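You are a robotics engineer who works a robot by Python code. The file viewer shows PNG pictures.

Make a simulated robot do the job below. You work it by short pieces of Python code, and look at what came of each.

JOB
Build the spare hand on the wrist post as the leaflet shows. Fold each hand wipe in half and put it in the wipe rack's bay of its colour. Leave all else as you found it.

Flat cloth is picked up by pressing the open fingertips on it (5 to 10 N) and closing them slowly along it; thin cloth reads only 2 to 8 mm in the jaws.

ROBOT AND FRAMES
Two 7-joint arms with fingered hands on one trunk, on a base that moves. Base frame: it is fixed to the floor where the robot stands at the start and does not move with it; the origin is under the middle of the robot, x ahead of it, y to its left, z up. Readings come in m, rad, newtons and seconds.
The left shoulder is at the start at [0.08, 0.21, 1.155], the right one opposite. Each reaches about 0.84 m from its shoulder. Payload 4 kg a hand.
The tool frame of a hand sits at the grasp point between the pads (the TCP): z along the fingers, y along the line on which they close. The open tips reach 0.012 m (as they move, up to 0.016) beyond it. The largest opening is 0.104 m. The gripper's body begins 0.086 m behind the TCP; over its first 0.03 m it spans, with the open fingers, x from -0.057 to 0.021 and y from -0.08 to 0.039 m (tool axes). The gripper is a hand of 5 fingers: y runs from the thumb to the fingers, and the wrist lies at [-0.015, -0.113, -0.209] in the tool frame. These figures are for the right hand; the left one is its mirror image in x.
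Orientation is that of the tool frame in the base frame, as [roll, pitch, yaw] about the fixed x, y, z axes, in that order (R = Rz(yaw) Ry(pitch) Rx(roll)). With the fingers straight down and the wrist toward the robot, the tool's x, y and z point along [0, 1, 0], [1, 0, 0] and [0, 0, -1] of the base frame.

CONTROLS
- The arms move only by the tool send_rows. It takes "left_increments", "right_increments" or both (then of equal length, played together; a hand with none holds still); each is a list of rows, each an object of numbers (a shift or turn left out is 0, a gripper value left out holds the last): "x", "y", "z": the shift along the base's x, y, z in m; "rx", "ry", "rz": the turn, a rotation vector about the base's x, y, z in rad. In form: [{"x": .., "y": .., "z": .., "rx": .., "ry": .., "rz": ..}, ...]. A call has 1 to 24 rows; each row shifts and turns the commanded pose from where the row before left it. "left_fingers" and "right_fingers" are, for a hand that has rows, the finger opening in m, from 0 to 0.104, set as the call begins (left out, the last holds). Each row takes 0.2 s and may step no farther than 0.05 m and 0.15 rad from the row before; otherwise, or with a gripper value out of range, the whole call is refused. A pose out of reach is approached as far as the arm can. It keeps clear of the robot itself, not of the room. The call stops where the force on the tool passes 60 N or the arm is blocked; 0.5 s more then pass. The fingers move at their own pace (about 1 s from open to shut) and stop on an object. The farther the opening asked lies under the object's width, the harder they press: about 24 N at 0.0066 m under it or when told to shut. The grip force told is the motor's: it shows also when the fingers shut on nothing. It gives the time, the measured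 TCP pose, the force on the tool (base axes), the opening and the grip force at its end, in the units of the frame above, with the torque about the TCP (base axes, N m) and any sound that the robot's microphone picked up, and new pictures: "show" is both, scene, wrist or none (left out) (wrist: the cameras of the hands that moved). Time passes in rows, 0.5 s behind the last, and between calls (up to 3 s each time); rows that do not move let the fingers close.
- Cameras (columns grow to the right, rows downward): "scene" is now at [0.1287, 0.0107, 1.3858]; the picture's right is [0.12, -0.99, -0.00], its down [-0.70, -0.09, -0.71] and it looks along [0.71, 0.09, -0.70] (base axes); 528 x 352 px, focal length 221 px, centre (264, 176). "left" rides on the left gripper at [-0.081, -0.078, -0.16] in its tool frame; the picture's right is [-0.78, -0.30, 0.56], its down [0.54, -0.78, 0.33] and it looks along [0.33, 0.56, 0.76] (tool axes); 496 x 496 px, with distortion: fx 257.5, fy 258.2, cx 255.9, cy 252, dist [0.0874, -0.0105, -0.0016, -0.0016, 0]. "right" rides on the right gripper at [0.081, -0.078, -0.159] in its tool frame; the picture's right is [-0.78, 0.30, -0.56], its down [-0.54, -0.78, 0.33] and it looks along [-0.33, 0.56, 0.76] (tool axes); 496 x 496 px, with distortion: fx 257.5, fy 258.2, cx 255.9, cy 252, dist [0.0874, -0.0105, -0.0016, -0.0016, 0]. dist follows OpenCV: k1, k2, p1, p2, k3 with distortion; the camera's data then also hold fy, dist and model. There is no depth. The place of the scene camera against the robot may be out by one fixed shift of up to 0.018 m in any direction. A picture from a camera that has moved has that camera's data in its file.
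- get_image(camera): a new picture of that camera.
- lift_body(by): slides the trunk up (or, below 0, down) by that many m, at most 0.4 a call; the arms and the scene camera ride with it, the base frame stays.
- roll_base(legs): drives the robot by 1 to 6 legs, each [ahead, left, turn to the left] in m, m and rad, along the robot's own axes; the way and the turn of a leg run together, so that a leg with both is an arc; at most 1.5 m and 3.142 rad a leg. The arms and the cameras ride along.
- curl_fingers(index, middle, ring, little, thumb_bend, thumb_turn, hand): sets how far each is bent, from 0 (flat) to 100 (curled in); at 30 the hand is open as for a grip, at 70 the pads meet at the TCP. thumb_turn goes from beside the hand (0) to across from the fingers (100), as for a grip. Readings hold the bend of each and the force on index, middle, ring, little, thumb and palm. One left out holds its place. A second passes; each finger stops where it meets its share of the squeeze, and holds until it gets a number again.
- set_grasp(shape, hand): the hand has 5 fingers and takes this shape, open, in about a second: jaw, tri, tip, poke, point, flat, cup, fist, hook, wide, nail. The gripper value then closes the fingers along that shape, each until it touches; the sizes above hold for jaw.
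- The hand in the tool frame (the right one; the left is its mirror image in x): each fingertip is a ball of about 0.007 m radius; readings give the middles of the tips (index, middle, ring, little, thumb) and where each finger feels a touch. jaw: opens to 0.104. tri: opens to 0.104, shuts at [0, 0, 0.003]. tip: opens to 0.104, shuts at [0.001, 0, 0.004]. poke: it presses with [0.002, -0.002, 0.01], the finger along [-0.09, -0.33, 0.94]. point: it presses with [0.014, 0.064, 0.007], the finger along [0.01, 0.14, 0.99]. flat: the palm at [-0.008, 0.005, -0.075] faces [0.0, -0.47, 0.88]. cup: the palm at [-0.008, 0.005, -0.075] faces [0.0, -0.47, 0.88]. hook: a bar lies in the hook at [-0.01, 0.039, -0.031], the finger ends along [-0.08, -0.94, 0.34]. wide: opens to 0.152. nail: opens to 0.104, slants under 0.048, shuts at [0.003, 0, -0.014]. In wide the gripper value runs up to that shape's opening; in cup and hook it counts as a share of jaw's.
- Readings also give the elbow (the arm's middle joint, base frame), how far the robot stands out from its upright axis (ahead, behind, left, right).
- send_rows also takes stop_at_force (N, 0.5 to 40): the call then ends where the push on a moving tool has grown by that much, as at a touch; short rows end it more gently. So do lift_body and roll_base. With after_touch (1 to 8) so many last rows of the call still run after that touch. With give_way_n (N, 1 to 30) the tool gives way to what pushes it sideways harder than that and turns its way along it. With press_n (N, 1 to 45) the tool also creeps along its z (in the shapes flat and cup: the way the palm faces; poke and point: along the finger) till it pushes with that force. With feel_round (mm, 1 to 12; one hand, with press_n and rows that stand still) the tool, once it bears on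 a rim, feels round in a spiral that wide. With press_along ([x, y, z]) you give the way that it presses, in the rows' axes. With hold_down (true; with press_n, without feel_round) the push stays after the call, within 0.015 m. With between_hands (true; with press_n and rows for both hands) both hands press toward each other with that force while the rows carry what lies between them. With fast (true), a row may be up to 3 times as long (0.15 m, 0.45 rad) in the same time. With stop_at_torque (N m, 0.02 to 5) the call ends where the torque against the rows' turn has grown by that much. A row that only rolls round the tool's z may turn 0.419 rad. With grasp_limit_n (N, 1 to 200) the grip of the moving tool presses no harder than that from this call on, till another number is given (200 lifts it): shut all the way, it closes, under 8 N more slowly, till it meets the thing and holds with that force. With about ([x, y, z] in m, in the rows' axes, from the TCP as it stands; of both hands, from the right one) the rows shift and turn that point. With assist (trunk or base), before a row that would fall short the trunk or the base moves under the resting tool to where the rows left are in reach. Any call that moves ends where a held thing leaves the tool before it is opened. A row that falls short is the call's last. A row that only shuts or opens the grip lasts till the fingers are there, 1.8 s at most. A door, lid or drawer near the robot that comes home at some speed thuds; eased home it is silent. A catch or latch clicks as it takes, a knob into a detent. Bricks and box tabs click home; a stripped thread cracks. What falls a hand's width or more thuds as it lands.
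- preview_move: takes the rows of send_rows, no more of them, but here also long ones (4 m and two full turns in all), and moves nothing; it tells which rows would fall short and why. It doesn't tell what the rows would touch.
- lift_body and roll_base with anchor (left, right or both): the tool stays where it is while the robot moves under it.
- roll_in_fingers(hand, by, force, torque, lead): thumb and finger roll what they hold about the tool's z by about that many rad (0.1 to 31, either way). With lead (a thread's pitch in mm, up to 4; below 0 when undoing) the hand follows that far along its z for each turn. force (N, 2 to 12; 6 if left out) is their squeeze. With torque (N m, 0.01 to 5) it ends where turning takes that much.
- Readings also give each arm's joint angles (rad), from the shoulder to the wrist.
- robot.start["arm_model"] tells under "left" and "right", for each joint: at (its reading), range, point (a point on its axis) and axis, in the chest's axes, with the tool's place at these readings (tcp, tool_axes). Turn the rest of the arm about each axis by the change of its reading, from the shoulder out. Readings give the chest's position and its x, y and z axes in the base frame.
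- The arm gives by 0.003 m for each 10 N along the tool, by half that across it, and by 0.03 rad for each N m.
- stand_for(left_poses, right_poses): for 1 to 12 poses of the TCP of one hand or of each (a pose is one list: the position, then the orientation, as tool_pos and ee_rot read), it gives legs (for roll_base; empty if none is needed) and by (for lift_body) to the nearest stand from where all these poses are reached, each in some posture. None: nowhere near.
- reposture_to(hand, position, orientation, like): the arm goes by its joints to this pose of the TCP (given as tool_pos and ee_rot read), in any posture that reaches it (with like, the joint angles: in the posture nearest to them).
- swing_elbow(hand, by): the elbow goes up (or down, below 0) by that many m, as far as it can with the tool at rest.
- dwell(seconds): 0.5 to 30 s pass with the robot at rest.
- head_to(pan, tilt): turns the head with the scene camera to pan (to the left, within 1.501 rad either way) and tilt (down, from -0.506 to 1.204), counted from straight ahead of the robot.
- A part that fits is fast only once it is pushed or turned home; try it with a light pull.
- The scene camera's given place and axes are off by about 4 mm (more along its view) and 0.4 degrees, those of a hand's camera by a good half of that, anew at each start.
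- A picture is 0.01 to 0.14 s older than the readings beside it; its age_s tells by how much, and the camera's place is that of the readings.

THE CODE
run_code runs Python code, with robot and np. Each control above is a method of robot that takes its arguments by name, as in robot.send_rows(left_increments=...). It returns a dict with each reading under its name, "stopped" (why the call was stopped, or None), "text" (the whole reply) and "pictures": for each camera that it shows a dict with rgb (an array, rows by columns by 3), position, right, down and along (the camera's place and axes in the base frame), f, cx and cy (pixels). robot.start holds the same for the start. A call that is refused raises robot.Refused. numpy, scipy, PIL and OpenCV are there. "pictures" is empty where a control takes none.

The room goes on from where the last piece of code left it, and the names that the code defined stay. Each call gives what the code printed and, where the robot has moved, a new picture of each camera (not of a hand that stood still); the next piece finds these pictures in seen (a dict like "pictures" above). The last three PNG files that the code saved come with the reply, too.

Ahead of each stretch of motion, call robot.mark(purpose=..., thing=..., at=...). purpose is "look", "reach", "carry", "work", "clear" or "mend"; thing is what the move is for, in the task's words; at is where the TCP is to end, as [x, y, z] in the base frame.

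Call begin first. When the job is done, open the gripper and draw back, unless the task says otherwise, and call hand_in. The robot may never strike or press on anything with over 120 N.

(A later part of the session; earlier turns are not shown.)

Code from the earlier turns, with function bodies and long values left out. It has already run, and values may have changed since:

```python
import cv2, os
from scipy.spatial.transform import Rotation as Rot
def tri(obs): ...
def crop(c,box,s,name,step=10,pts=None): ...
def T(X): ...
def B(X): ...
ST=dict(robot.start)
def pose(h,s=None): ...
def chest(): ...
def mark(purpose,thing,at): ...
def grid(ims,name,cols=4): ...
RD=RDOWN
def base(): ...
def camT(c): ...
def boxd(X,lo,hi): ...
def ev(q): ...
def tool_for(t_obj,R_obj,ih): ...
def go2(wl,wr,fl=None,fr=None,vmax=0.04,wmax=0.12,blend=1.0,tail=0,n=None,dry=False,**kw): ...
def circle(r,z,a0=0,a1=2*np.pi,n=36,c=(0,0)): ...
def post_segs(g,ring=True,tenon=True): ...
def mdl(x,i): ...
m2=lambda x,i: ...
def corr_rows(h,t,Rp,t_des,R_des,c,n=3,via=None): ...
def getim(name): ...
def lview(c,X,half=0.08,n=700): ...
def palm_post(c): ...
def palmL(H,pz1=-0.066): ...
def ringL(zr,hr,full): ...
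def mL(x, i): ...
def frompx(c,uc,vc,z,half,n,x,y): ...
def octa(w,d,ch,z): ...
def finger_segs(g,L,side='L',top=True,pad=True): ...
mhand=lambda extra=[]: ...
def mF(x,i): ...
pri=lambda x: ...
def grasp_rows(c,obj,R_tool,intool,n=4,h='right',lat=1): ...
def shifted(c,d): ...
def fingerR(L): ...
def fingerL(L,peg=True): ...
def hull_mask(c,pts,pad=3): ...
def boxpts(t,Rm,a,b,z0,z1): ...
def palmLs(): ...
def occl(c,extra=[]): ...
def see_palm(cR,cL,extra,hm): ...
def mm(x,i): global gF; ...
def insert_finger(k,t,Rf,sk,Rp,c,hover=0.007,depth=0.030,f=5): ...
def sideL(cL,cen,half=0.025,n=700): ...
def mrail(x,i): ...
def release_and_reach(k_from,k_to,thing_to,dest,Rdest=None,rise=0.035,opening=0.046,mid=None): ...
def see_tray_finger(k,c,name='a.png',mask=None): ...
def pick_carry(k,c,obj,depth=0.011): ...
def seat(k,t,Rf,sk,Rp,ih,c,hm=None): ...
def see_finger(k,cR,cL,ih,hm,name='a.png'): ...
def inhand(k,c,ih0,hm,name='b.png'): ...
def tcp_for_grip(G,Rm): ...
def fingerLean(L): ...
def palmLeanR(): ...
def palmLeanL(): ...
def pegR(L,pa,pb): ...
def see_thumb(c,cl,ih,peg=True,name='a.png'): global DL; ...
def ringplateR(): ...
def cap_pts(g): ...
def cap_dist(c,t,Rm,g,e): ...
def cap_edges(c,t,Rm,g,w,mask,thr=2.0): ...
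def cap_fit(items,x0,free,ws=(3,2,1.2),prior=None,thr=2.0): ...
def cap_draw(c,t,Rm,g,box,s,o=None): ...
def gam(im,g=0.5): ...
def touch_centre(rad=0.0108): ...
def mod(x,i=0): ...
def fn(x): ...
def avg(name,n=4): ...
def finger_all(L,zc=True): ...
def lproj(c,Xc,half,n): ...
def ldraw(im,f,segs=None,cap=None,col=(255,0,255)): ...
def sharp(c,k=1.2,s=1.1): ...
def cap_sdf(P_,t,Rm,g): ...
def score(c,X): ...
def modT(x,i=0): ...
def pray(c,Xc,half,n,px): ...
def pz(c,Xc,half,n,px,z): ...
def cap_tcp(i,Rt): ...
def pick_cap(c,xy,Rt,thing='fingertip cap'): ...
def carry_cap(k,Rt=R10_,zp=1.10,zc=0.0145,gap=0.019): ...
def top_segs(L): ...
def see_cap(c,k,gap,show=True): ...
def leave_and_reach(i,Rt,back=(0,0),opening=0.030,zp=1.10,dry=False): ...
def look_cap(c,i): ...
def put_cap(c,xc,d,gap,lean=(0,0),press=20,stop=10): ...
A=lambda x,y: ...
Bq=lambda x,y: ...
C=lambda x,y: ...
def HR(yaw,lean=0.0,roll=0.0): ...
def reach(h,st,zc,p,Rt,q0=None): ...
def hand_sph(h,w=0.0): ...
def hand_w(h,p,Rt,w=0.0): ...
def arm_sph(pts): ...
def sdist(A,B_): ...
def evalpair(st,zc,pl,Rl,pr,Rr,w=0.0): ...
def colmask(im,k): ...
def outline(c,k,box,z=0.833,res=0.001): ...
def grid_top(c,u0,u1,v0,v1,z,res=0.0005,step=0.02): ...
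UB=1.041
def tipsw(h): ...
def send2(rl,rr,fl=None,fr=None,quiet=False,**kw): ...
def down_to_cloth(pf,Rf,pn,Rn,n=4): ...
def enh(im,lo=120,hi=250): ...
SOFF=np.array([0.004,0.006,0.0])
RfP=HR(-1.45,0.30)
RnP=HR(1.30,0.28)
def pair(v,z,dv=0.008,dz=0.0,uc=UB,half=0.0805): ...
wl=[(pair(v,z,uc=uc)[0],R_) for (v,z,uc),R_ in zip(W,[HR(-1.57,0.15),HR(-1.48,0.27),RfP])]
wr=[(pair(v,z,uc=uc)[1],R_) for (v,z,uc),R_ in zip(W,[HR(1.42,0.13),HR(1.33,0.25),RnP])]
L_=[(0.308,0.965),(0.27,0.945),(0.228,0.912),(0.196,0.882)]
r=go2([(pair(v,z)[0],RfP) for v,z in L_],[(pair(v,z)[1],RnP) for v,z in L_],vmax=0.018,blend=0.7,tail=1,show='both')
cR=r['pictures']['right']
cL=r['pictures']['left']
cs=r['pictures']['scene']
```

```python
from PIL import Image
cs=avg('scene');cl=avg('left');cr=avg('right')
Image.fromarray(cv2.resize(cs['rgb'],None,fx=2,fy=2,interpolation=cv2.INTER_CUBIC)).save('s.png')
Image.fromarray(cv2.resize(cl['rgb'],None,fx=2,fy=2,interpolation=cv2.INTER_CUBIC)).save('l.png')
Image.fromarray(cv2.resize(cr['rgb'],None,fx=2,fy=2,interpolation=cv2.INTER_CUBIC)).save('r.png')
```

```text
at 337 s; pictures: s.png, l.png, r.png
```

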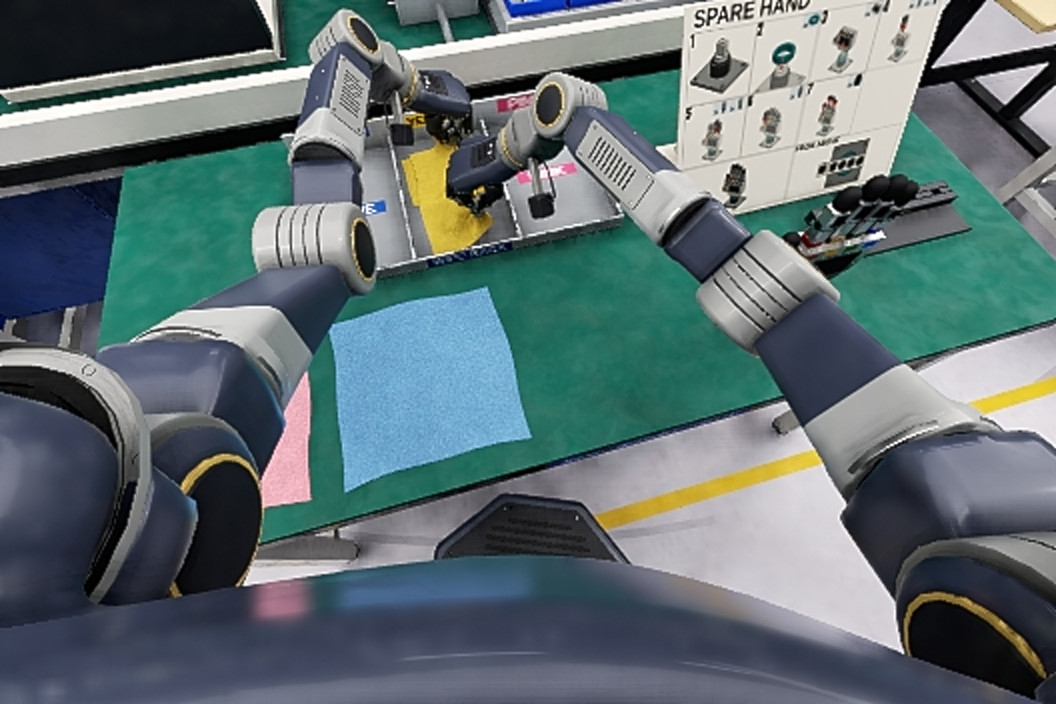

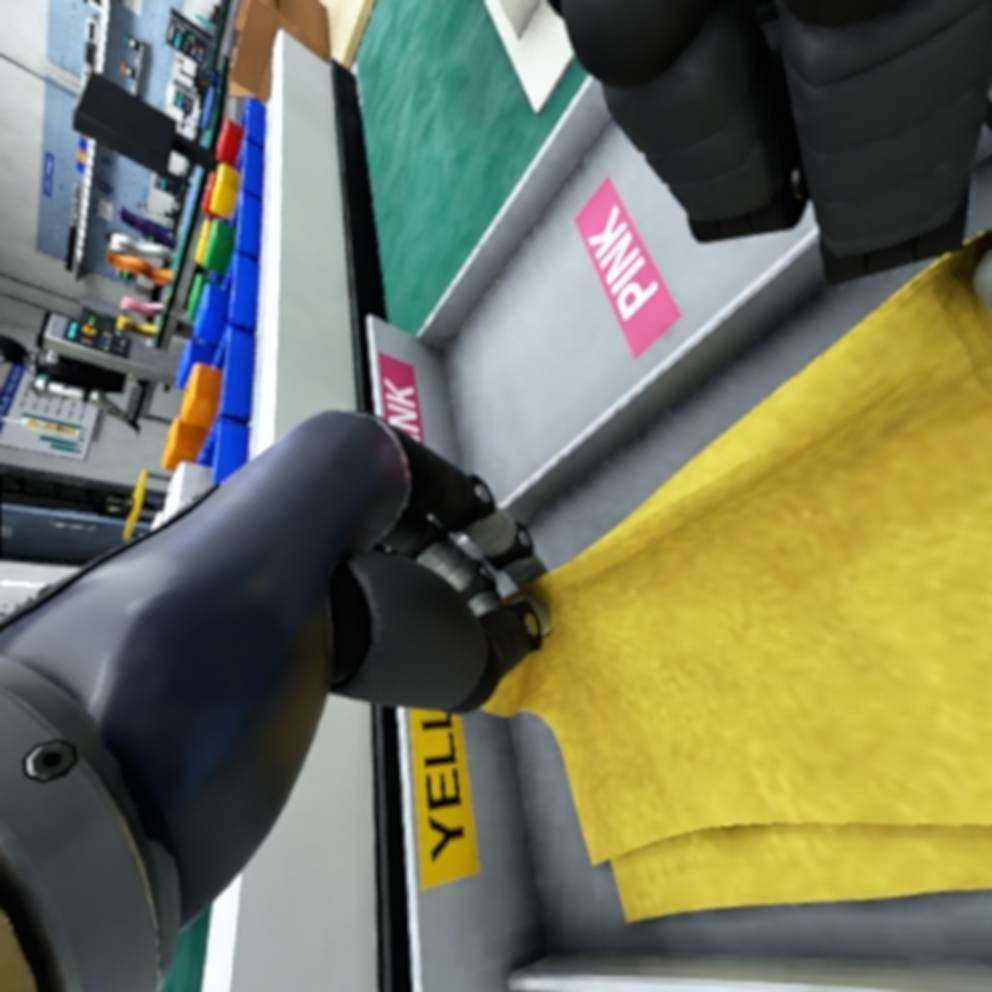

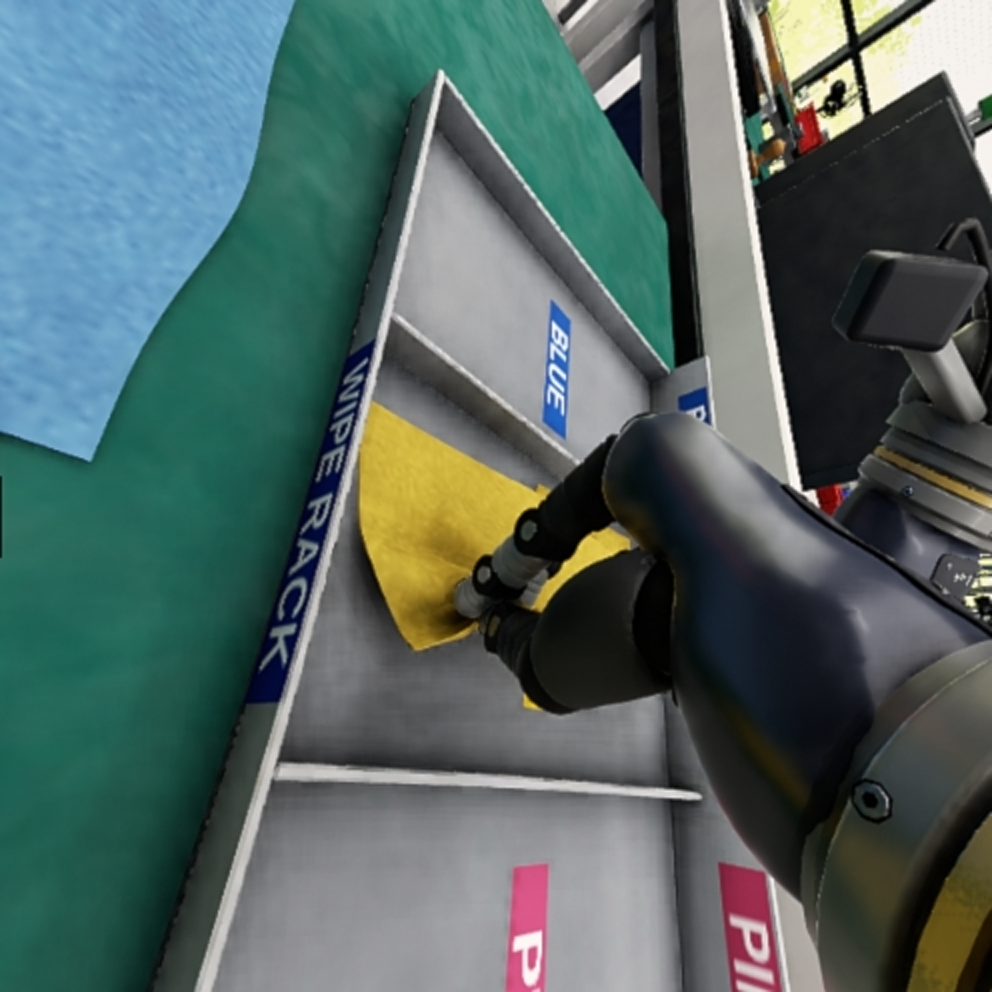

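```python
ims=[grid_top(c,0.88,1.20,0.12,0.33,0.838,res=0.0005) for c in (cs,cl,cr)]
Image.fromarray(np.concatenate(ims,1)).save('t.png')
Image.fromarray(cv2.resize(cr['rgb'][180:370,160:340],None,fx=5,fy=5,interpolation=cv2.INTER_CUBIC)).save('r.png')
Image.fromarray(cv2.resize(cs['rgb'][55:140,185:270],None,fx=10,fy=10,interpolation=cv2.INTER_CUBIC)).save('s.png')
```

```text
at 337 s; pictures: t.png, r.png, s.png
```

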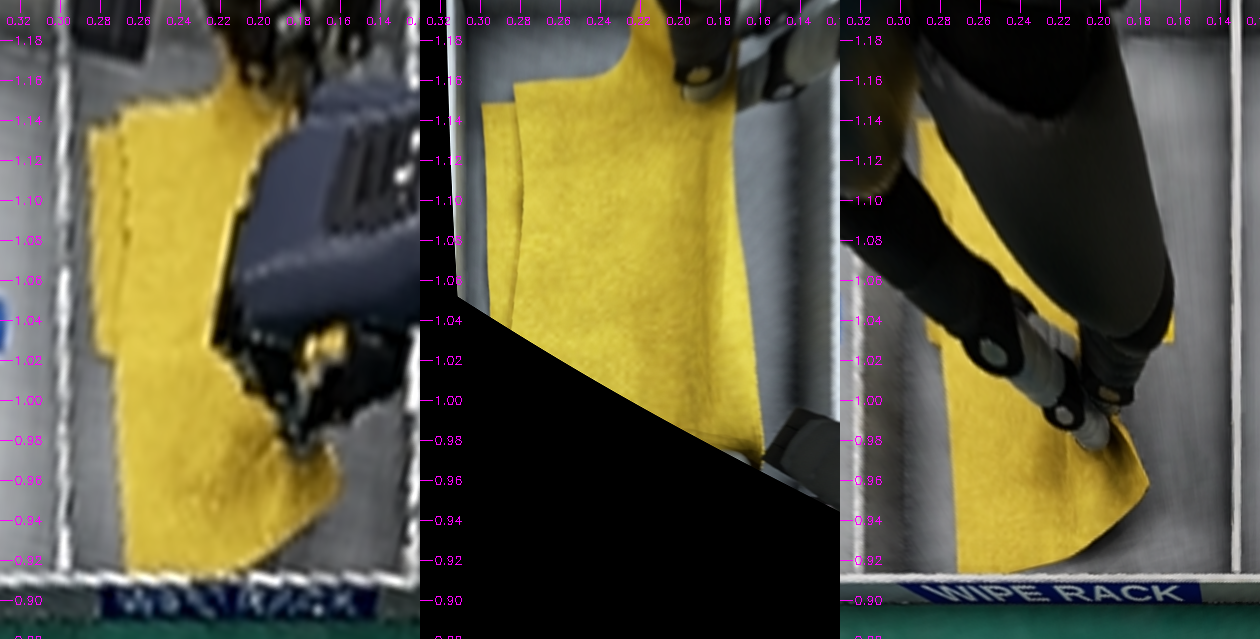

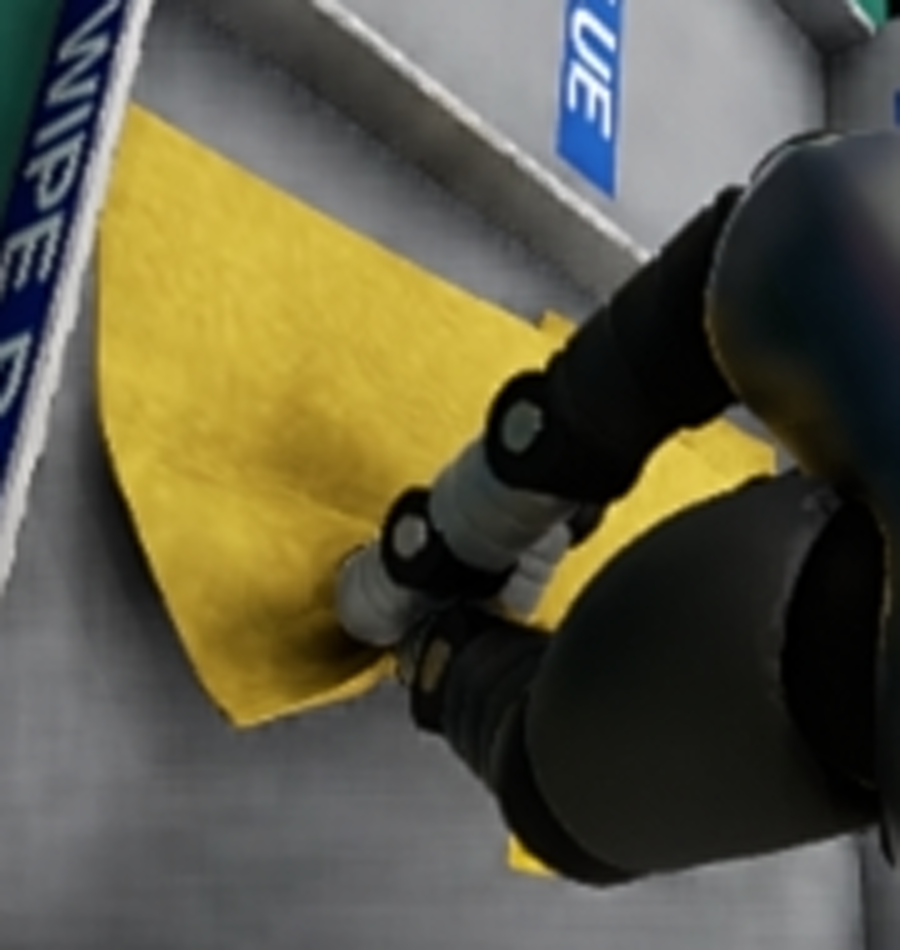

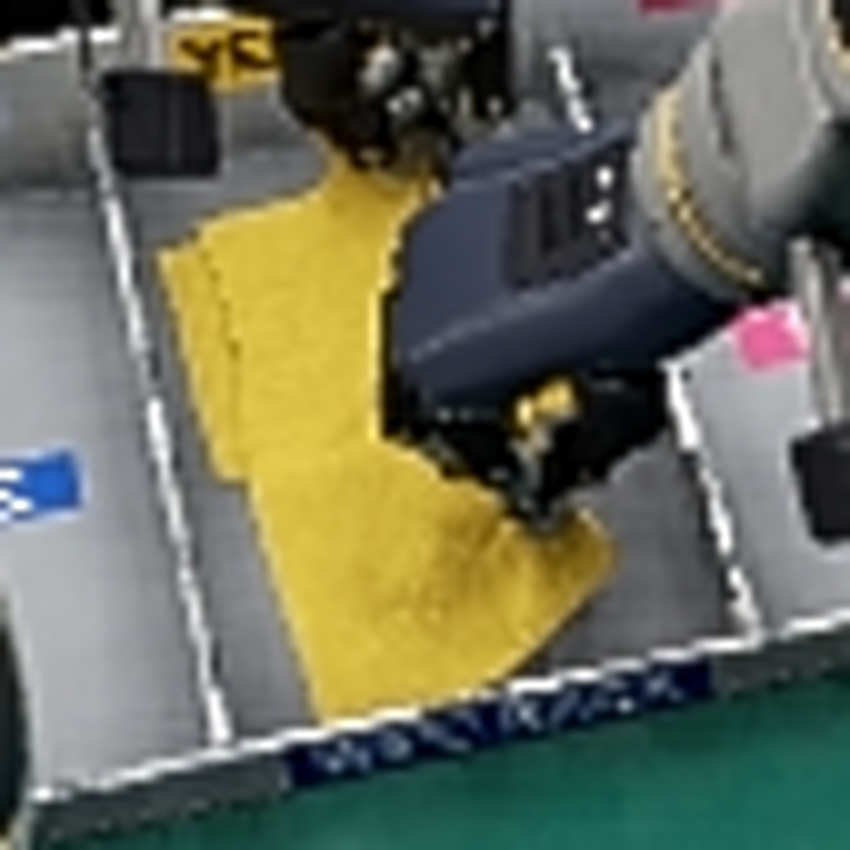

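```python
def yl(Rm):
    M=Rm@RD.T
    # M=Rx(roll)Ry(-lean)Rz(yaw)
    a=Rot.from_matrix(M).as_euler('XYZ');return np.round([a[2],-a[1],a[0]],3)
for k,v in list(globals().items()):
    if isinstance(v,np.ndarray) and v.shape==(3,3) and k.startswith(('Rf','Rn')): print(k,yl(v))
print(base(),chest())
st=base();zc=chest()[0][2] if isinstance(chest(),tuple) else chest()[2]
print(st,zc)
```

```text
Rf [-1.65   0.03  -0.012]
Rf1 [ 0.005  0.02  -3.131]
Rf2 [ 0.002  0.008 -3.125]
Rn [ 1.49  -0.     0.022]
RfP [-1.45  0.3  -0.  ]
RnP [ 1.3   0.28 -0.  ]
[ 0.3497  0.2719 -0.39  ] (array([0.3535, 0.2692, 1.2096]), array([[ 0.9244,  0.3814,  0.0038],
       [-0.3814,  0.9244, -0.0006],
       [-0.0038, -0.0008,  1.    ]]))
[ 0.3497  0.2719 -0.39  ] 1.2096
at 337 s; pictures: none, as the robot has not moved
```

```python
st=base();zc=chest()[0][2]
for (v,z) in [(0.345,1.0),(0.30,0.96),(0.22,0.89),(0.175,0.875),(0.186,0.856)]:
    pf,pn=pair(v,z)
    for ln,yn in [(0.28,1.3),(0.12,1.3),(0.0,1.3),(0.0,1.45),(0.1,1.45)]:
        s,ql,qr,Pl,Pr=evalpair(st,zc,pf,HR(-1.45,0.30),pn,HR(yn,ln))
        print(v,z,ln,yn,s)
```

```text
0.345 1.0 0.28 1.3 eL 0.000 dL 0.561 eR 0.000 dR 0.575 | hands 0.031 arms 0.031 obst 0.211
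0.345 1.0 0.12 1.3 eL 0.000 dL 0.561 eR 0.004 dR 0.599 | hands 0.031 arms 0.031 obst 0.278
0.345 1.0 0.0 1.3 eL 0.000 dL 0.561 eR 0.019 dR 0.599 | hands 0.031 arms 0.031 obst 0.285
0.345 1.0 0.0 1.45 eL 0.000 dL 0.561 eR 0.029 dR 0.599 | hands 0.030 arms 0.030 obst 0.288
0.345 1.0 0.1 1.45 eL 0.000 dL 0.561 eR 0.016 dR 0.599 | hands 0.029 arms 0.029 obst 0.285
0.3 0.96 0.28 1.3 eL 0.000 dL 0.563 eR 0.000 dR 0.565 | hands 0.031 arms 0.031 obst 0.168
0.3 0.96 0.12 1.3 eL 0.000 dL 0.563 eR 0.000 dR 0.595 | hands 0.031 arms 0.031 obst 0.228
0.3 0.96 0.0 1.3 eL 0.000 dL 0.563 eR 0.013 dR 0.599 | hands 0.031 arms 0.031 obst 0.251
0.3 0.96 0.0 1.45 eL 0.000 dL 0.563 eR 0.023 dR 0.599 | hands 0.030 arms 0.030 obst 0.247
0.3 0.96 0.1 1.45 eL 0.000 dL 0.563 eR 0.010 dR 0.599 | hands 0.029 arms 0.029 obst 0.251
0.22 0.89 0.28 1.3 eL 0.000 dL 0.581 eR 0.000 dR 0.563 | hands 0.031 arms 0.031 obst 0.128
0.22 0.89 0.12 1.3 eL 0.000 dL 0.581 eR 0.000 dR 0.592 | hands 0.031 arms 0.031 obst 0.169
0.22 0.89 0.0 1.3 eL 0.000 dL 0.581 eR 0.010 dR 0.599 | hands 0.031 arms 0.031 obst 0.167
0.22 0.89 0.0 1.45 eL 0.000 dL 0.581 eR 0.021 dR 0.599 | hands 0.030 arms 0.030 obst 0.165
0.22 0.89 0.1 1.45 eL 0.000 dL 0.581 eR 0.008 dR 0.599 | hands 0.029 arms 0.029 obst 0.166
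0.175 0.875 0.28 1.3 eL 0.000 dL 0.594 eR 0.000 dR 0.564 | hands 0.031 arms 0.031 obst 0.110
0.175 0.875 0.12 1.3 eL 0.000 dL 0.594 eR 0.000 dR 0.593 | hands 0.031 arms 0.031 obst 0.124
0.175 0.875 0.0 1.3 eL 0.000 dL 0.594 eR 0.011 dR 0.599 | hands 0.031 arms 0.031 obst 0.122
0.175 0.875 0.0 1.45 eL 0.000 dL 0.594 eR 0.021 dR 0.599 | hands 0.030 arms 0.030 obst 0.120
0.175 0.875 0.1 1.45 eL 0.000 dL 0.594 eR 0.009 dR 0.599 | hands 0.029 arms 0.029 obst 0.122
0.186 0.856 0.28 1.3 eL 0.000 dL 0.596 eR 0.000 dR 0.569 | hands 0.031 arms 0.031 obst 0.117
0.186 0.856 0.12 1.3 eL 0.000 dL 0.596 eR 0.000 dR 0.597 | hands 0.031 arms 0.031 obst 0.133
0.186 0.856 0.0 1.3 eL 0.000 dL 0.596 eR 0.014 dR 0.599 | hands 0.031 arms 0.031 obst 0.133
0.186 0.856 0.0 1.45 eL 0.000 dL 0.596 eR 0.024 dR 0.599 | hands 0.030 arms 0.030 obst 0.130
0.186 0.856 0.1 1.45 eL 0.000 dL 0.596 eR 0.012 dR 0.599 | hands 0.029 arms 0.029 obst 0.132
at 337 s; pictures: none, as the robot has not moved
```

```python
RnQ=HR(1.30,0.16)
W=[(0.225,0.95),(0.27,1.005),(0.335,1.0)]
wl=[(pair(v,z)[0],RfP) for v,z in W];wr=[(pair(v,z)[1],RnQ) for v,z in W]
r=go2(wl,wr,vmax=0.024,dry=True)
if 'short' not in r['text'] or 'no row' in r['text'].lower() or True:
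    print(r['text'])
```

```text
10 every row is in reach
left fingertips at the last pose, as now bent (base frame): [[1.049, 0.506, 0.995], [1.064, 0.52, 1.001], [1.077, 0.524, 1.008], [1.087, 0.525, 1.024], [1.049, 0.521, 0.999]]
right fingertips at the last pose, as now bent (base frame): [[0.885, 0.479, 0.996], [0.903, 0.488, 0.999], [0.908, 0.472, 1.068], [0.918, 0.468, 1.074], [0.896, 0.476, 1.0]]
every row is in reach
left fingertips at the last pose, as now bent (base frame): [[1.049, 0.506, 0.995], [1.064, 0.52, 1.001], [1.077, 0.524, 1.008], [1.087, 0.525, 1.024], [1.049, 0.521, 0.999]]
right fingertips at the last pose, as now bent (base frame): [[0.885, 0.479, 0.996], [0.903, 0.488, 0.999], [0.908, 0.472, 1.068], [0.918, 0.468, 1.074], [0.896, 0.476, 1.0]]
at 337 s; pictures: scene
```

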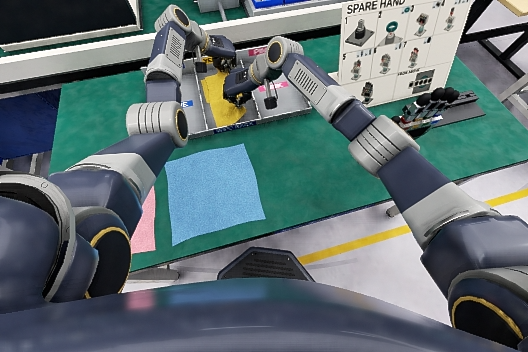

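```python
mark('mend','yellow hand wipe',pair(0.335,1.0)[0])
r=go2(wl,wr,vmax=0.024,tail=2)
def shots(k=2,n=3):
    global cs,cl,cr
    cs=avg('scene',n);cl=avg('left',n);cr=avg('right',n)
    for c,f in ((cs,'s'),(cl,'l'),(cr,'r')):
        Image.fromarray(cv2.resize(c['rgb'],None,fx=k,fy=k,interpolation=cv2.INTER_CUBIC)).save(f+'.png')
shots()
```

```text
left p [1.1211 0.3397 0.9997] rot [ 0.2174 -0.246  -1.4455] F [-0.6  0.6  0.6] M [0.01 0.02 0.01] w 0.0001 g 19.6 ff [0.1, 0.0, 0.1, 0.0, 0.0, 0.1] q [0.415, 1.225, 0.042, 0.67, 0.618, -1.548, -1.506]
right p [0.9608 0.3291 1.    ] rot [-0.1058 -0.1432  1.2889] F [ 0.5 -0.2  0.2] M [0.03 0.01 0.03] w 0.0003 g 21.7 ff [0.0, 0.0, 0.0, 0.0, 0.1, 0.0] q [-0.576, 1.471, -0.878, 0.286, 1.356, -1.121, -1.035]
  >> left joints allow a turn about the tool's z of: [0.349, -1.396]
  >> right joints allow a turn about the tool's z of: [1.92, 0.0]
at 342 s; pictures: scene, right, left, s.png, l.png, r.png
```

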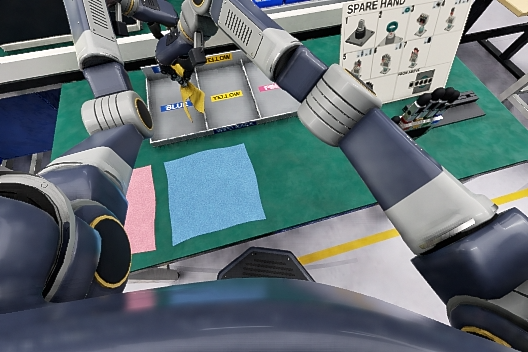

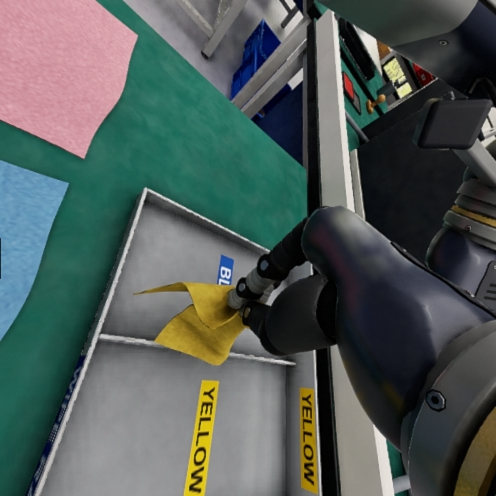

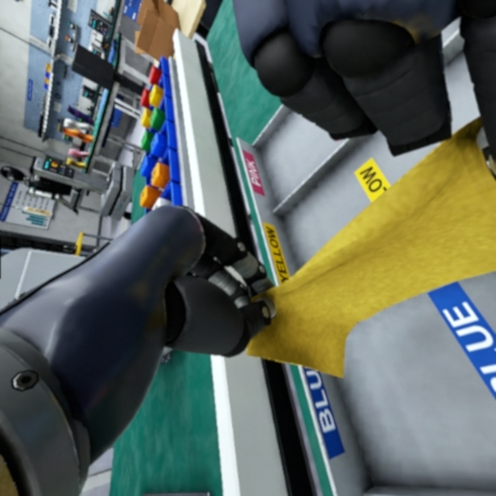

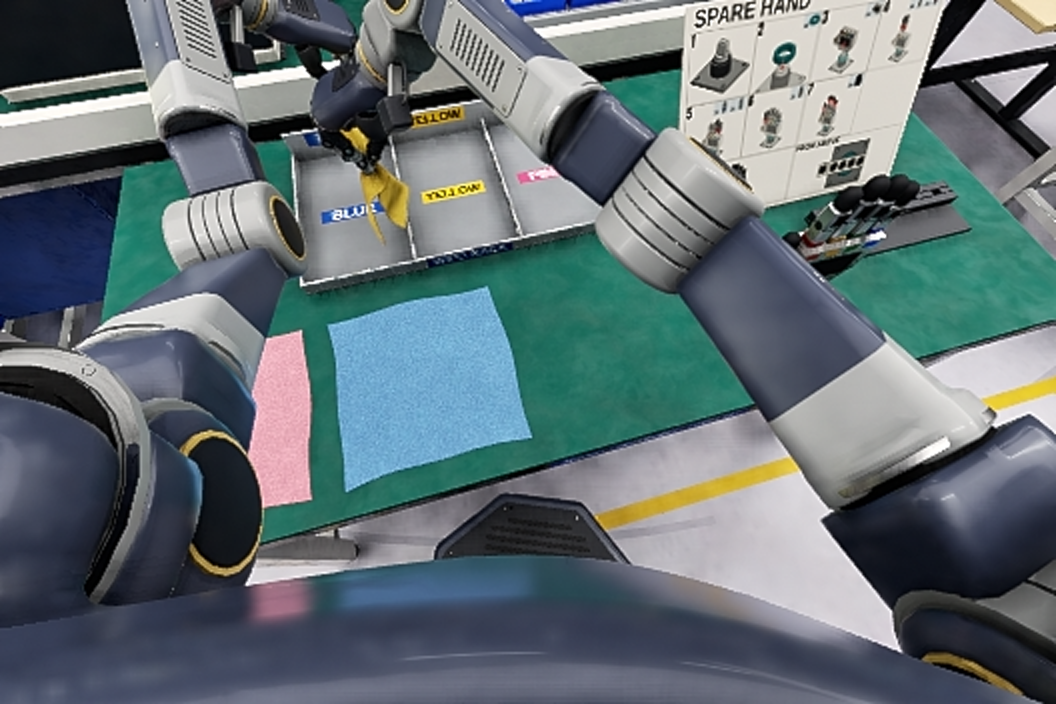

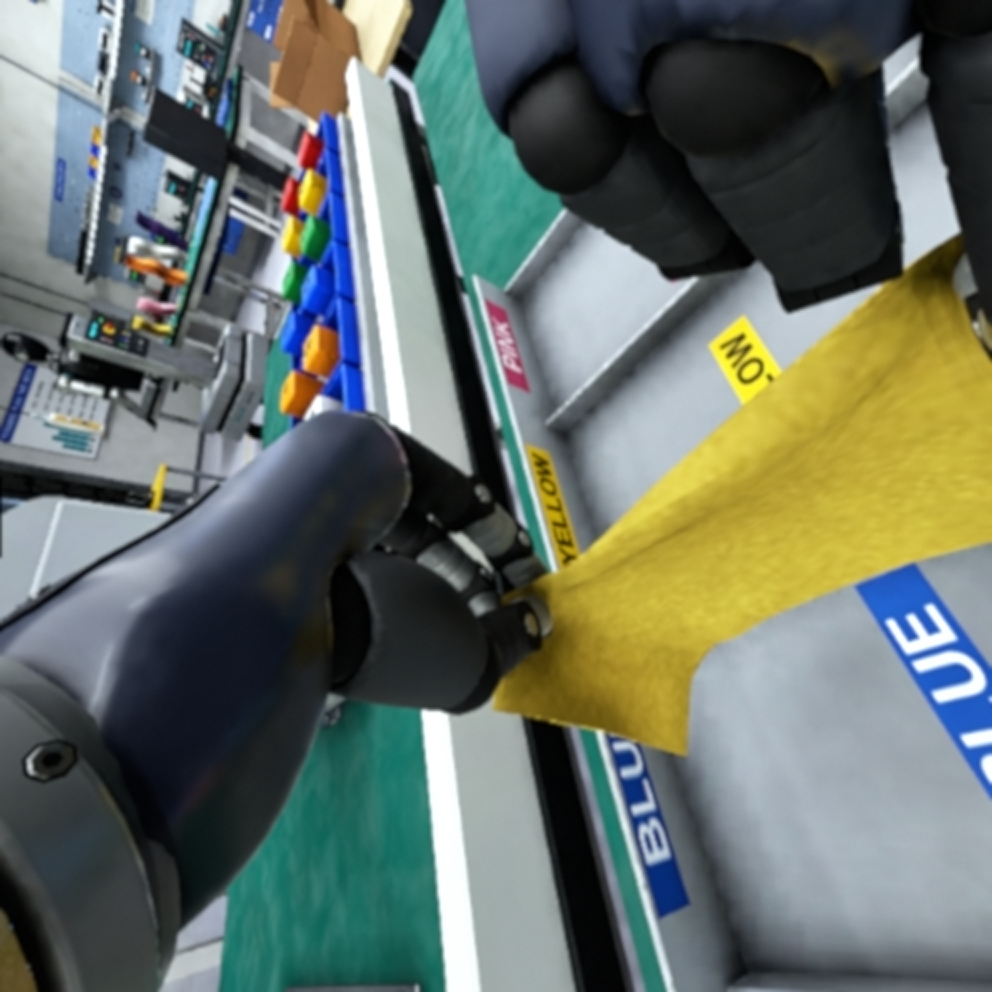

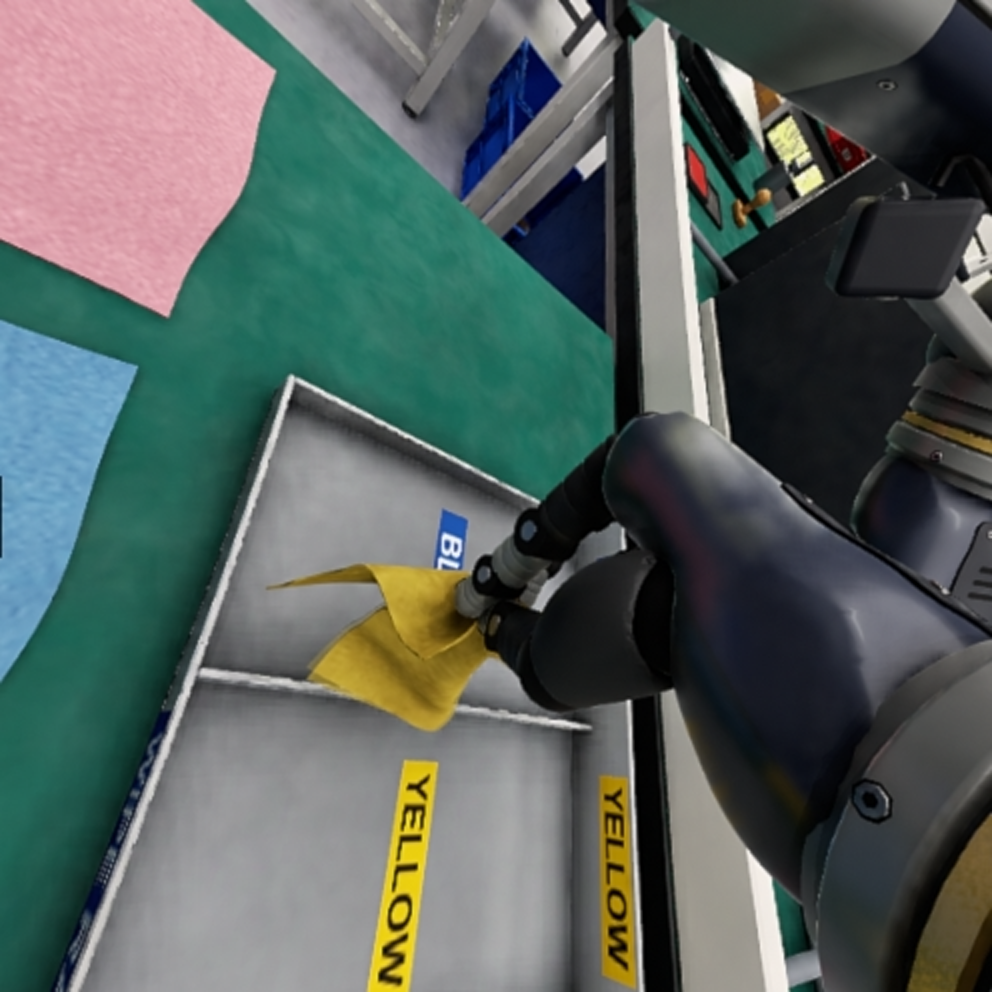

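```python
cs=avg('scene',8)
print(SOFF)
x0,y0=160,55
im=cv2.resize(cs['rgb'][y0:y0+80,x0:x0+60],None,fx=12,fy=12,interpolation=cv2.INTER_CUBIC)
Image.fromarray(im).save('s.png')
Image.fromarray(cv2.resize(cr['rgb'][260:380,120:280],None,fx=7,fy=7,interpolation=cv2.INTER_CUBIC)).save('r.png')
```

```text
[0.004 0.006 0.   ]
at 342 s; pictures: s.png, r.png
```

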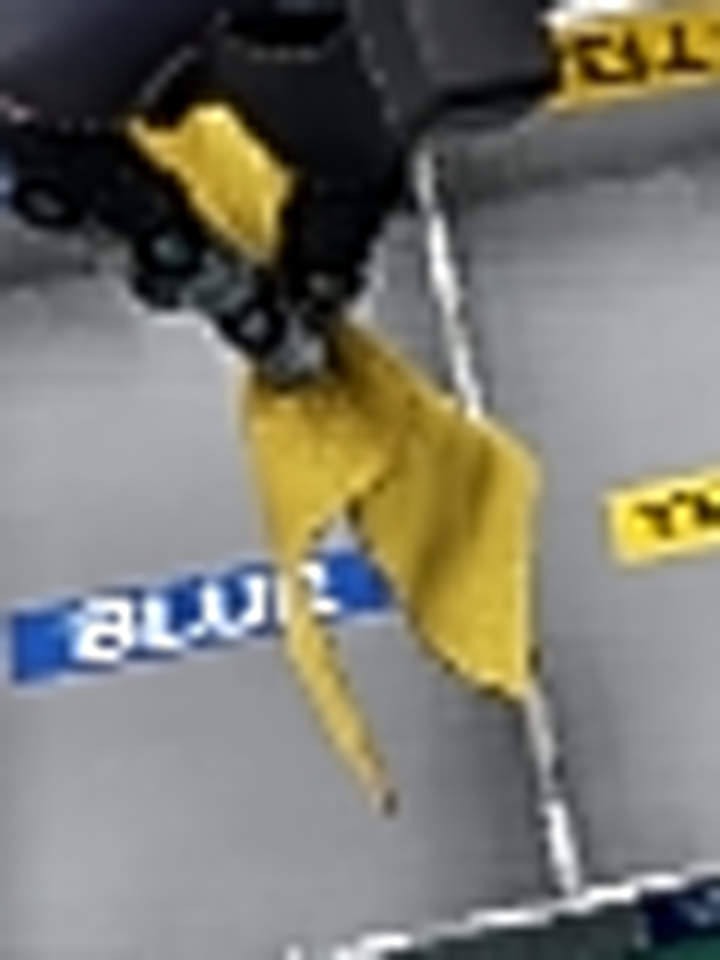

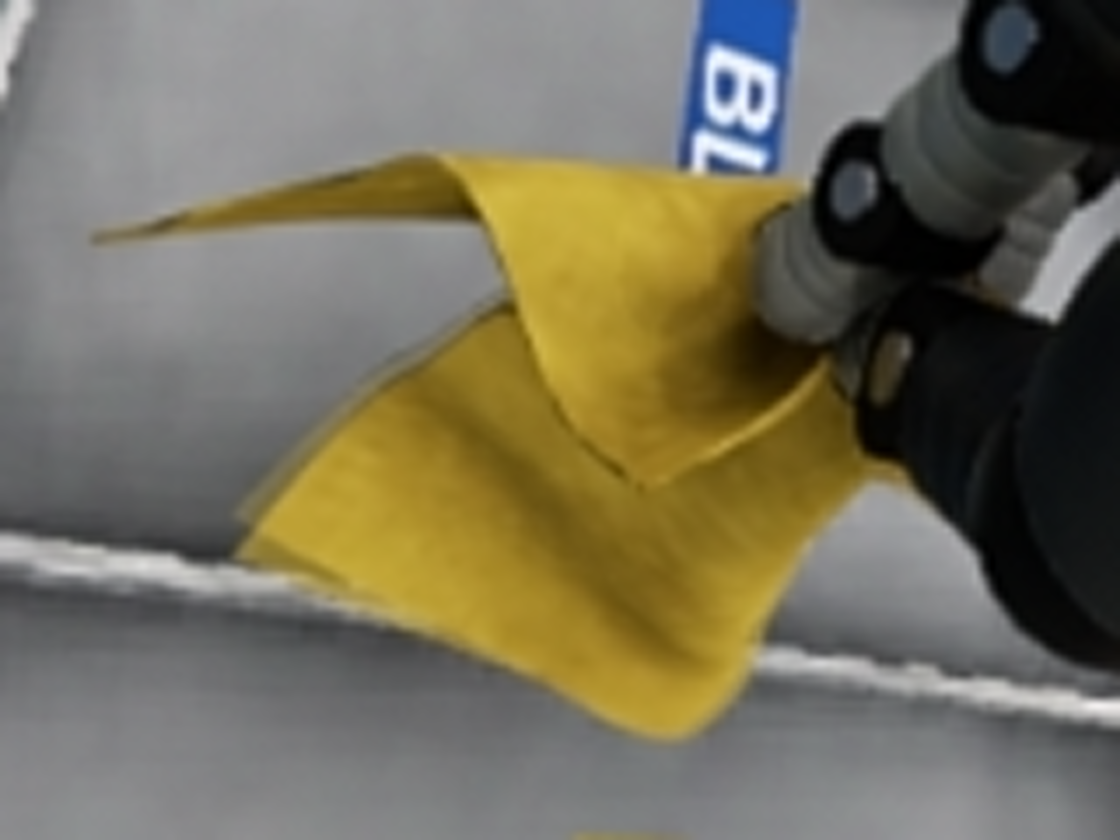

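```python
def shifted(c):
    c=dict(c);c['position']=np.array(c['position'])+B(SOFF);return c
cs2=shifted(cs)
def S(x,y): return (160+(x+0.5)/12-0.5,55+(y+0.5)/12-0.5)
def Rr_(x,y): return (120+(x+0.5)/7-0.5,260+(y+0.5)/7-0.5)
for n,a,b in [('left corner',(392,812),(92,242)),('right corner',(527,700),(238,553)),('apex',(540,475),(680,735)),('crease end',(395,465),(645,487))]:
    X,e=tri([(cs2,*S(*a)),(cr,*Rr_(*b))]);print(n,T(X),e)
print(T(cr['position']),T(cl['position']))
```

```text
left corner [0.9138 0.3396 0.8881] [array([-0.8, -0.1]), array([-1.3,  2.3])]
right corner [0.9459 0.3043 0.8812] [array([-1.2,  0.1]), array([-1.3,  3.9])]
apex [1.0279 0.2889 0.8742] [array([-0.9,  0.2]), array([-0.3,  2.9])]
crease end [0.9712 0.3147 0.9389] [array([-0.3, -0. ]), array([-0.3,  0.8])]
[0.839  0.2765 1.1398] [0.9881 0.409  1.1248]
at 342 s; pictures: none, as the robot has not moved
```

```python
RnR=HR(1.30,0.16,0.2);RfR=HR(-1.45,0.31,0.08)
for (v,z) in [(0.368,0.99),(0.368,0.96),(0.33,0.95),(0.29,0.935),(0.25,0.91),(0.21,0.888),(0.178,0.875)]:
    pf,pn=pair(v,z,dv=0.0,uc=UB+0.004)
    s,ql,qr,Pl,Pr=evalpair(st,zc,pf,RfR,pn,RnR);print(v,z,s)
W=[(0.368,0.992),(0.368,0.96),(0.33,0.95),(0.295,0.937)]
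wl=[(pair(v,z,dv=0,uc=UB+0.004)[0],RfR) for v,z in W];wr=[(pair(v,z,dv=0,uc=UB+0.004)[1],RnR) for v,z in W]
r=go2(wl,wr,vmax=0.014,blend=0.5,dry=True)
```

```text
0.368 0.99 eL 0.000 dL 0.563 eR 0.000 dR 0.599 | hands 0.030 arms 0.030 obst 0.265
0.368 0.96 eL 0.000 dL 0.564 eR 0.002 dR 0.599 | hands 0.030 arms 0.030 obst 0.261
0.33 0.95 eL 0.000 dL 0.564 eR 0.000 dR 0.594 | hands 0.030 arms 0.030 obst 0.221
0.29 0.935 eL 0.000 dL 0.568 eR 0.000 dR 0.589 | hands 0.030 arms 0.030 obst 0.188
0.25 0.91 eL 0.000 dL 0.576 eR 0.000 dR 0.589 | hands 0.030 arms 0.030 obst 0.165
0.21 0.888 eL 0.000 dL 0.588 eR 0.000 dR 0.592 | hands 0.030 arms 0.030 obst 0.124
0.178 0.875 eL 0.000 dL 0.598 eR 0.000 dR 0.596 | hands 0.030 arms 0.030 obst 0.092
12 every row is in reach
left fingertips at the last pose, as now bent (base frame): [[1.061, 0.463, 0.931], [1.075, 0.477, 0.938], [1.088, 0.48, 0.946], [1.099, 0.48, 0.962], [1.06, 0.478, 0.936]]
right fingertips at the last pose, as now bent (base frame): [[0.894, 0.447, 0.934], [0.912, 0.455, 0.938], [0.919, 0.426, 1.001], [0.93, 0.421, 1.007], [0.905, 0.443, 0.936]]
at 342 s; pictures: scene
```

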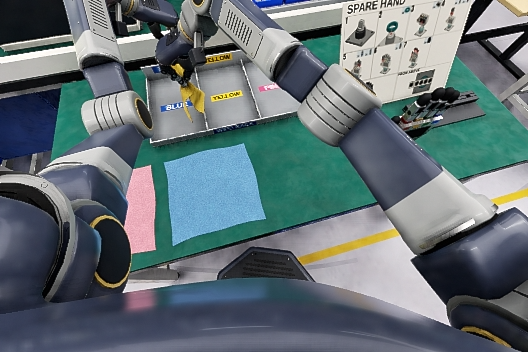

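```python
RnR=HR(1.30,0.18,0.2)
wr=[(pair(v,z,dv=0,uc=UB+0.004)[1],RnR) for v,z in W]
mark('mend','yellow hand wipe',pair(0.18,0.875)[0])
r=go2(wl,wr,vmax=0.014,blend=0.5)
shots()
```

```text
left p [1.1246 0.2965 0.9378] rot [ 0.2854 -0.1964 -1.4471] F [-0.3 -0.5  0. ] M [-0.01  0.01  0.02] w 0.0001 g 20.0 ff [0.0, 0.0, 0.0, 0.0, 0.0, 0.0] q [0.325, 1.159, -0.005, 0.6, 0.56, -1.372, -1.501]
right p [0.9653 0.295  0.9385] rot [ 0.0522 -0.2737  1.2779] F [1.1 0.2 1.1] M [-0.03 -0.01  0.02] w 0.0003 g 21.3 ff [0.0, 0.0, 0.1, 0.1, 0.0, 0.1] q [-0.435, 1.278, -0.784, 0.37, 1.51, -1.031, -1.257]
  >> left joints allow a turn about the tool's z of: [0.349, -1.396]
  >> right joints allow a turn about the tool's z of: [2.094, 0.0]
at 345 s; pictures: scene, right, left, s.png, l.png, r.png
```

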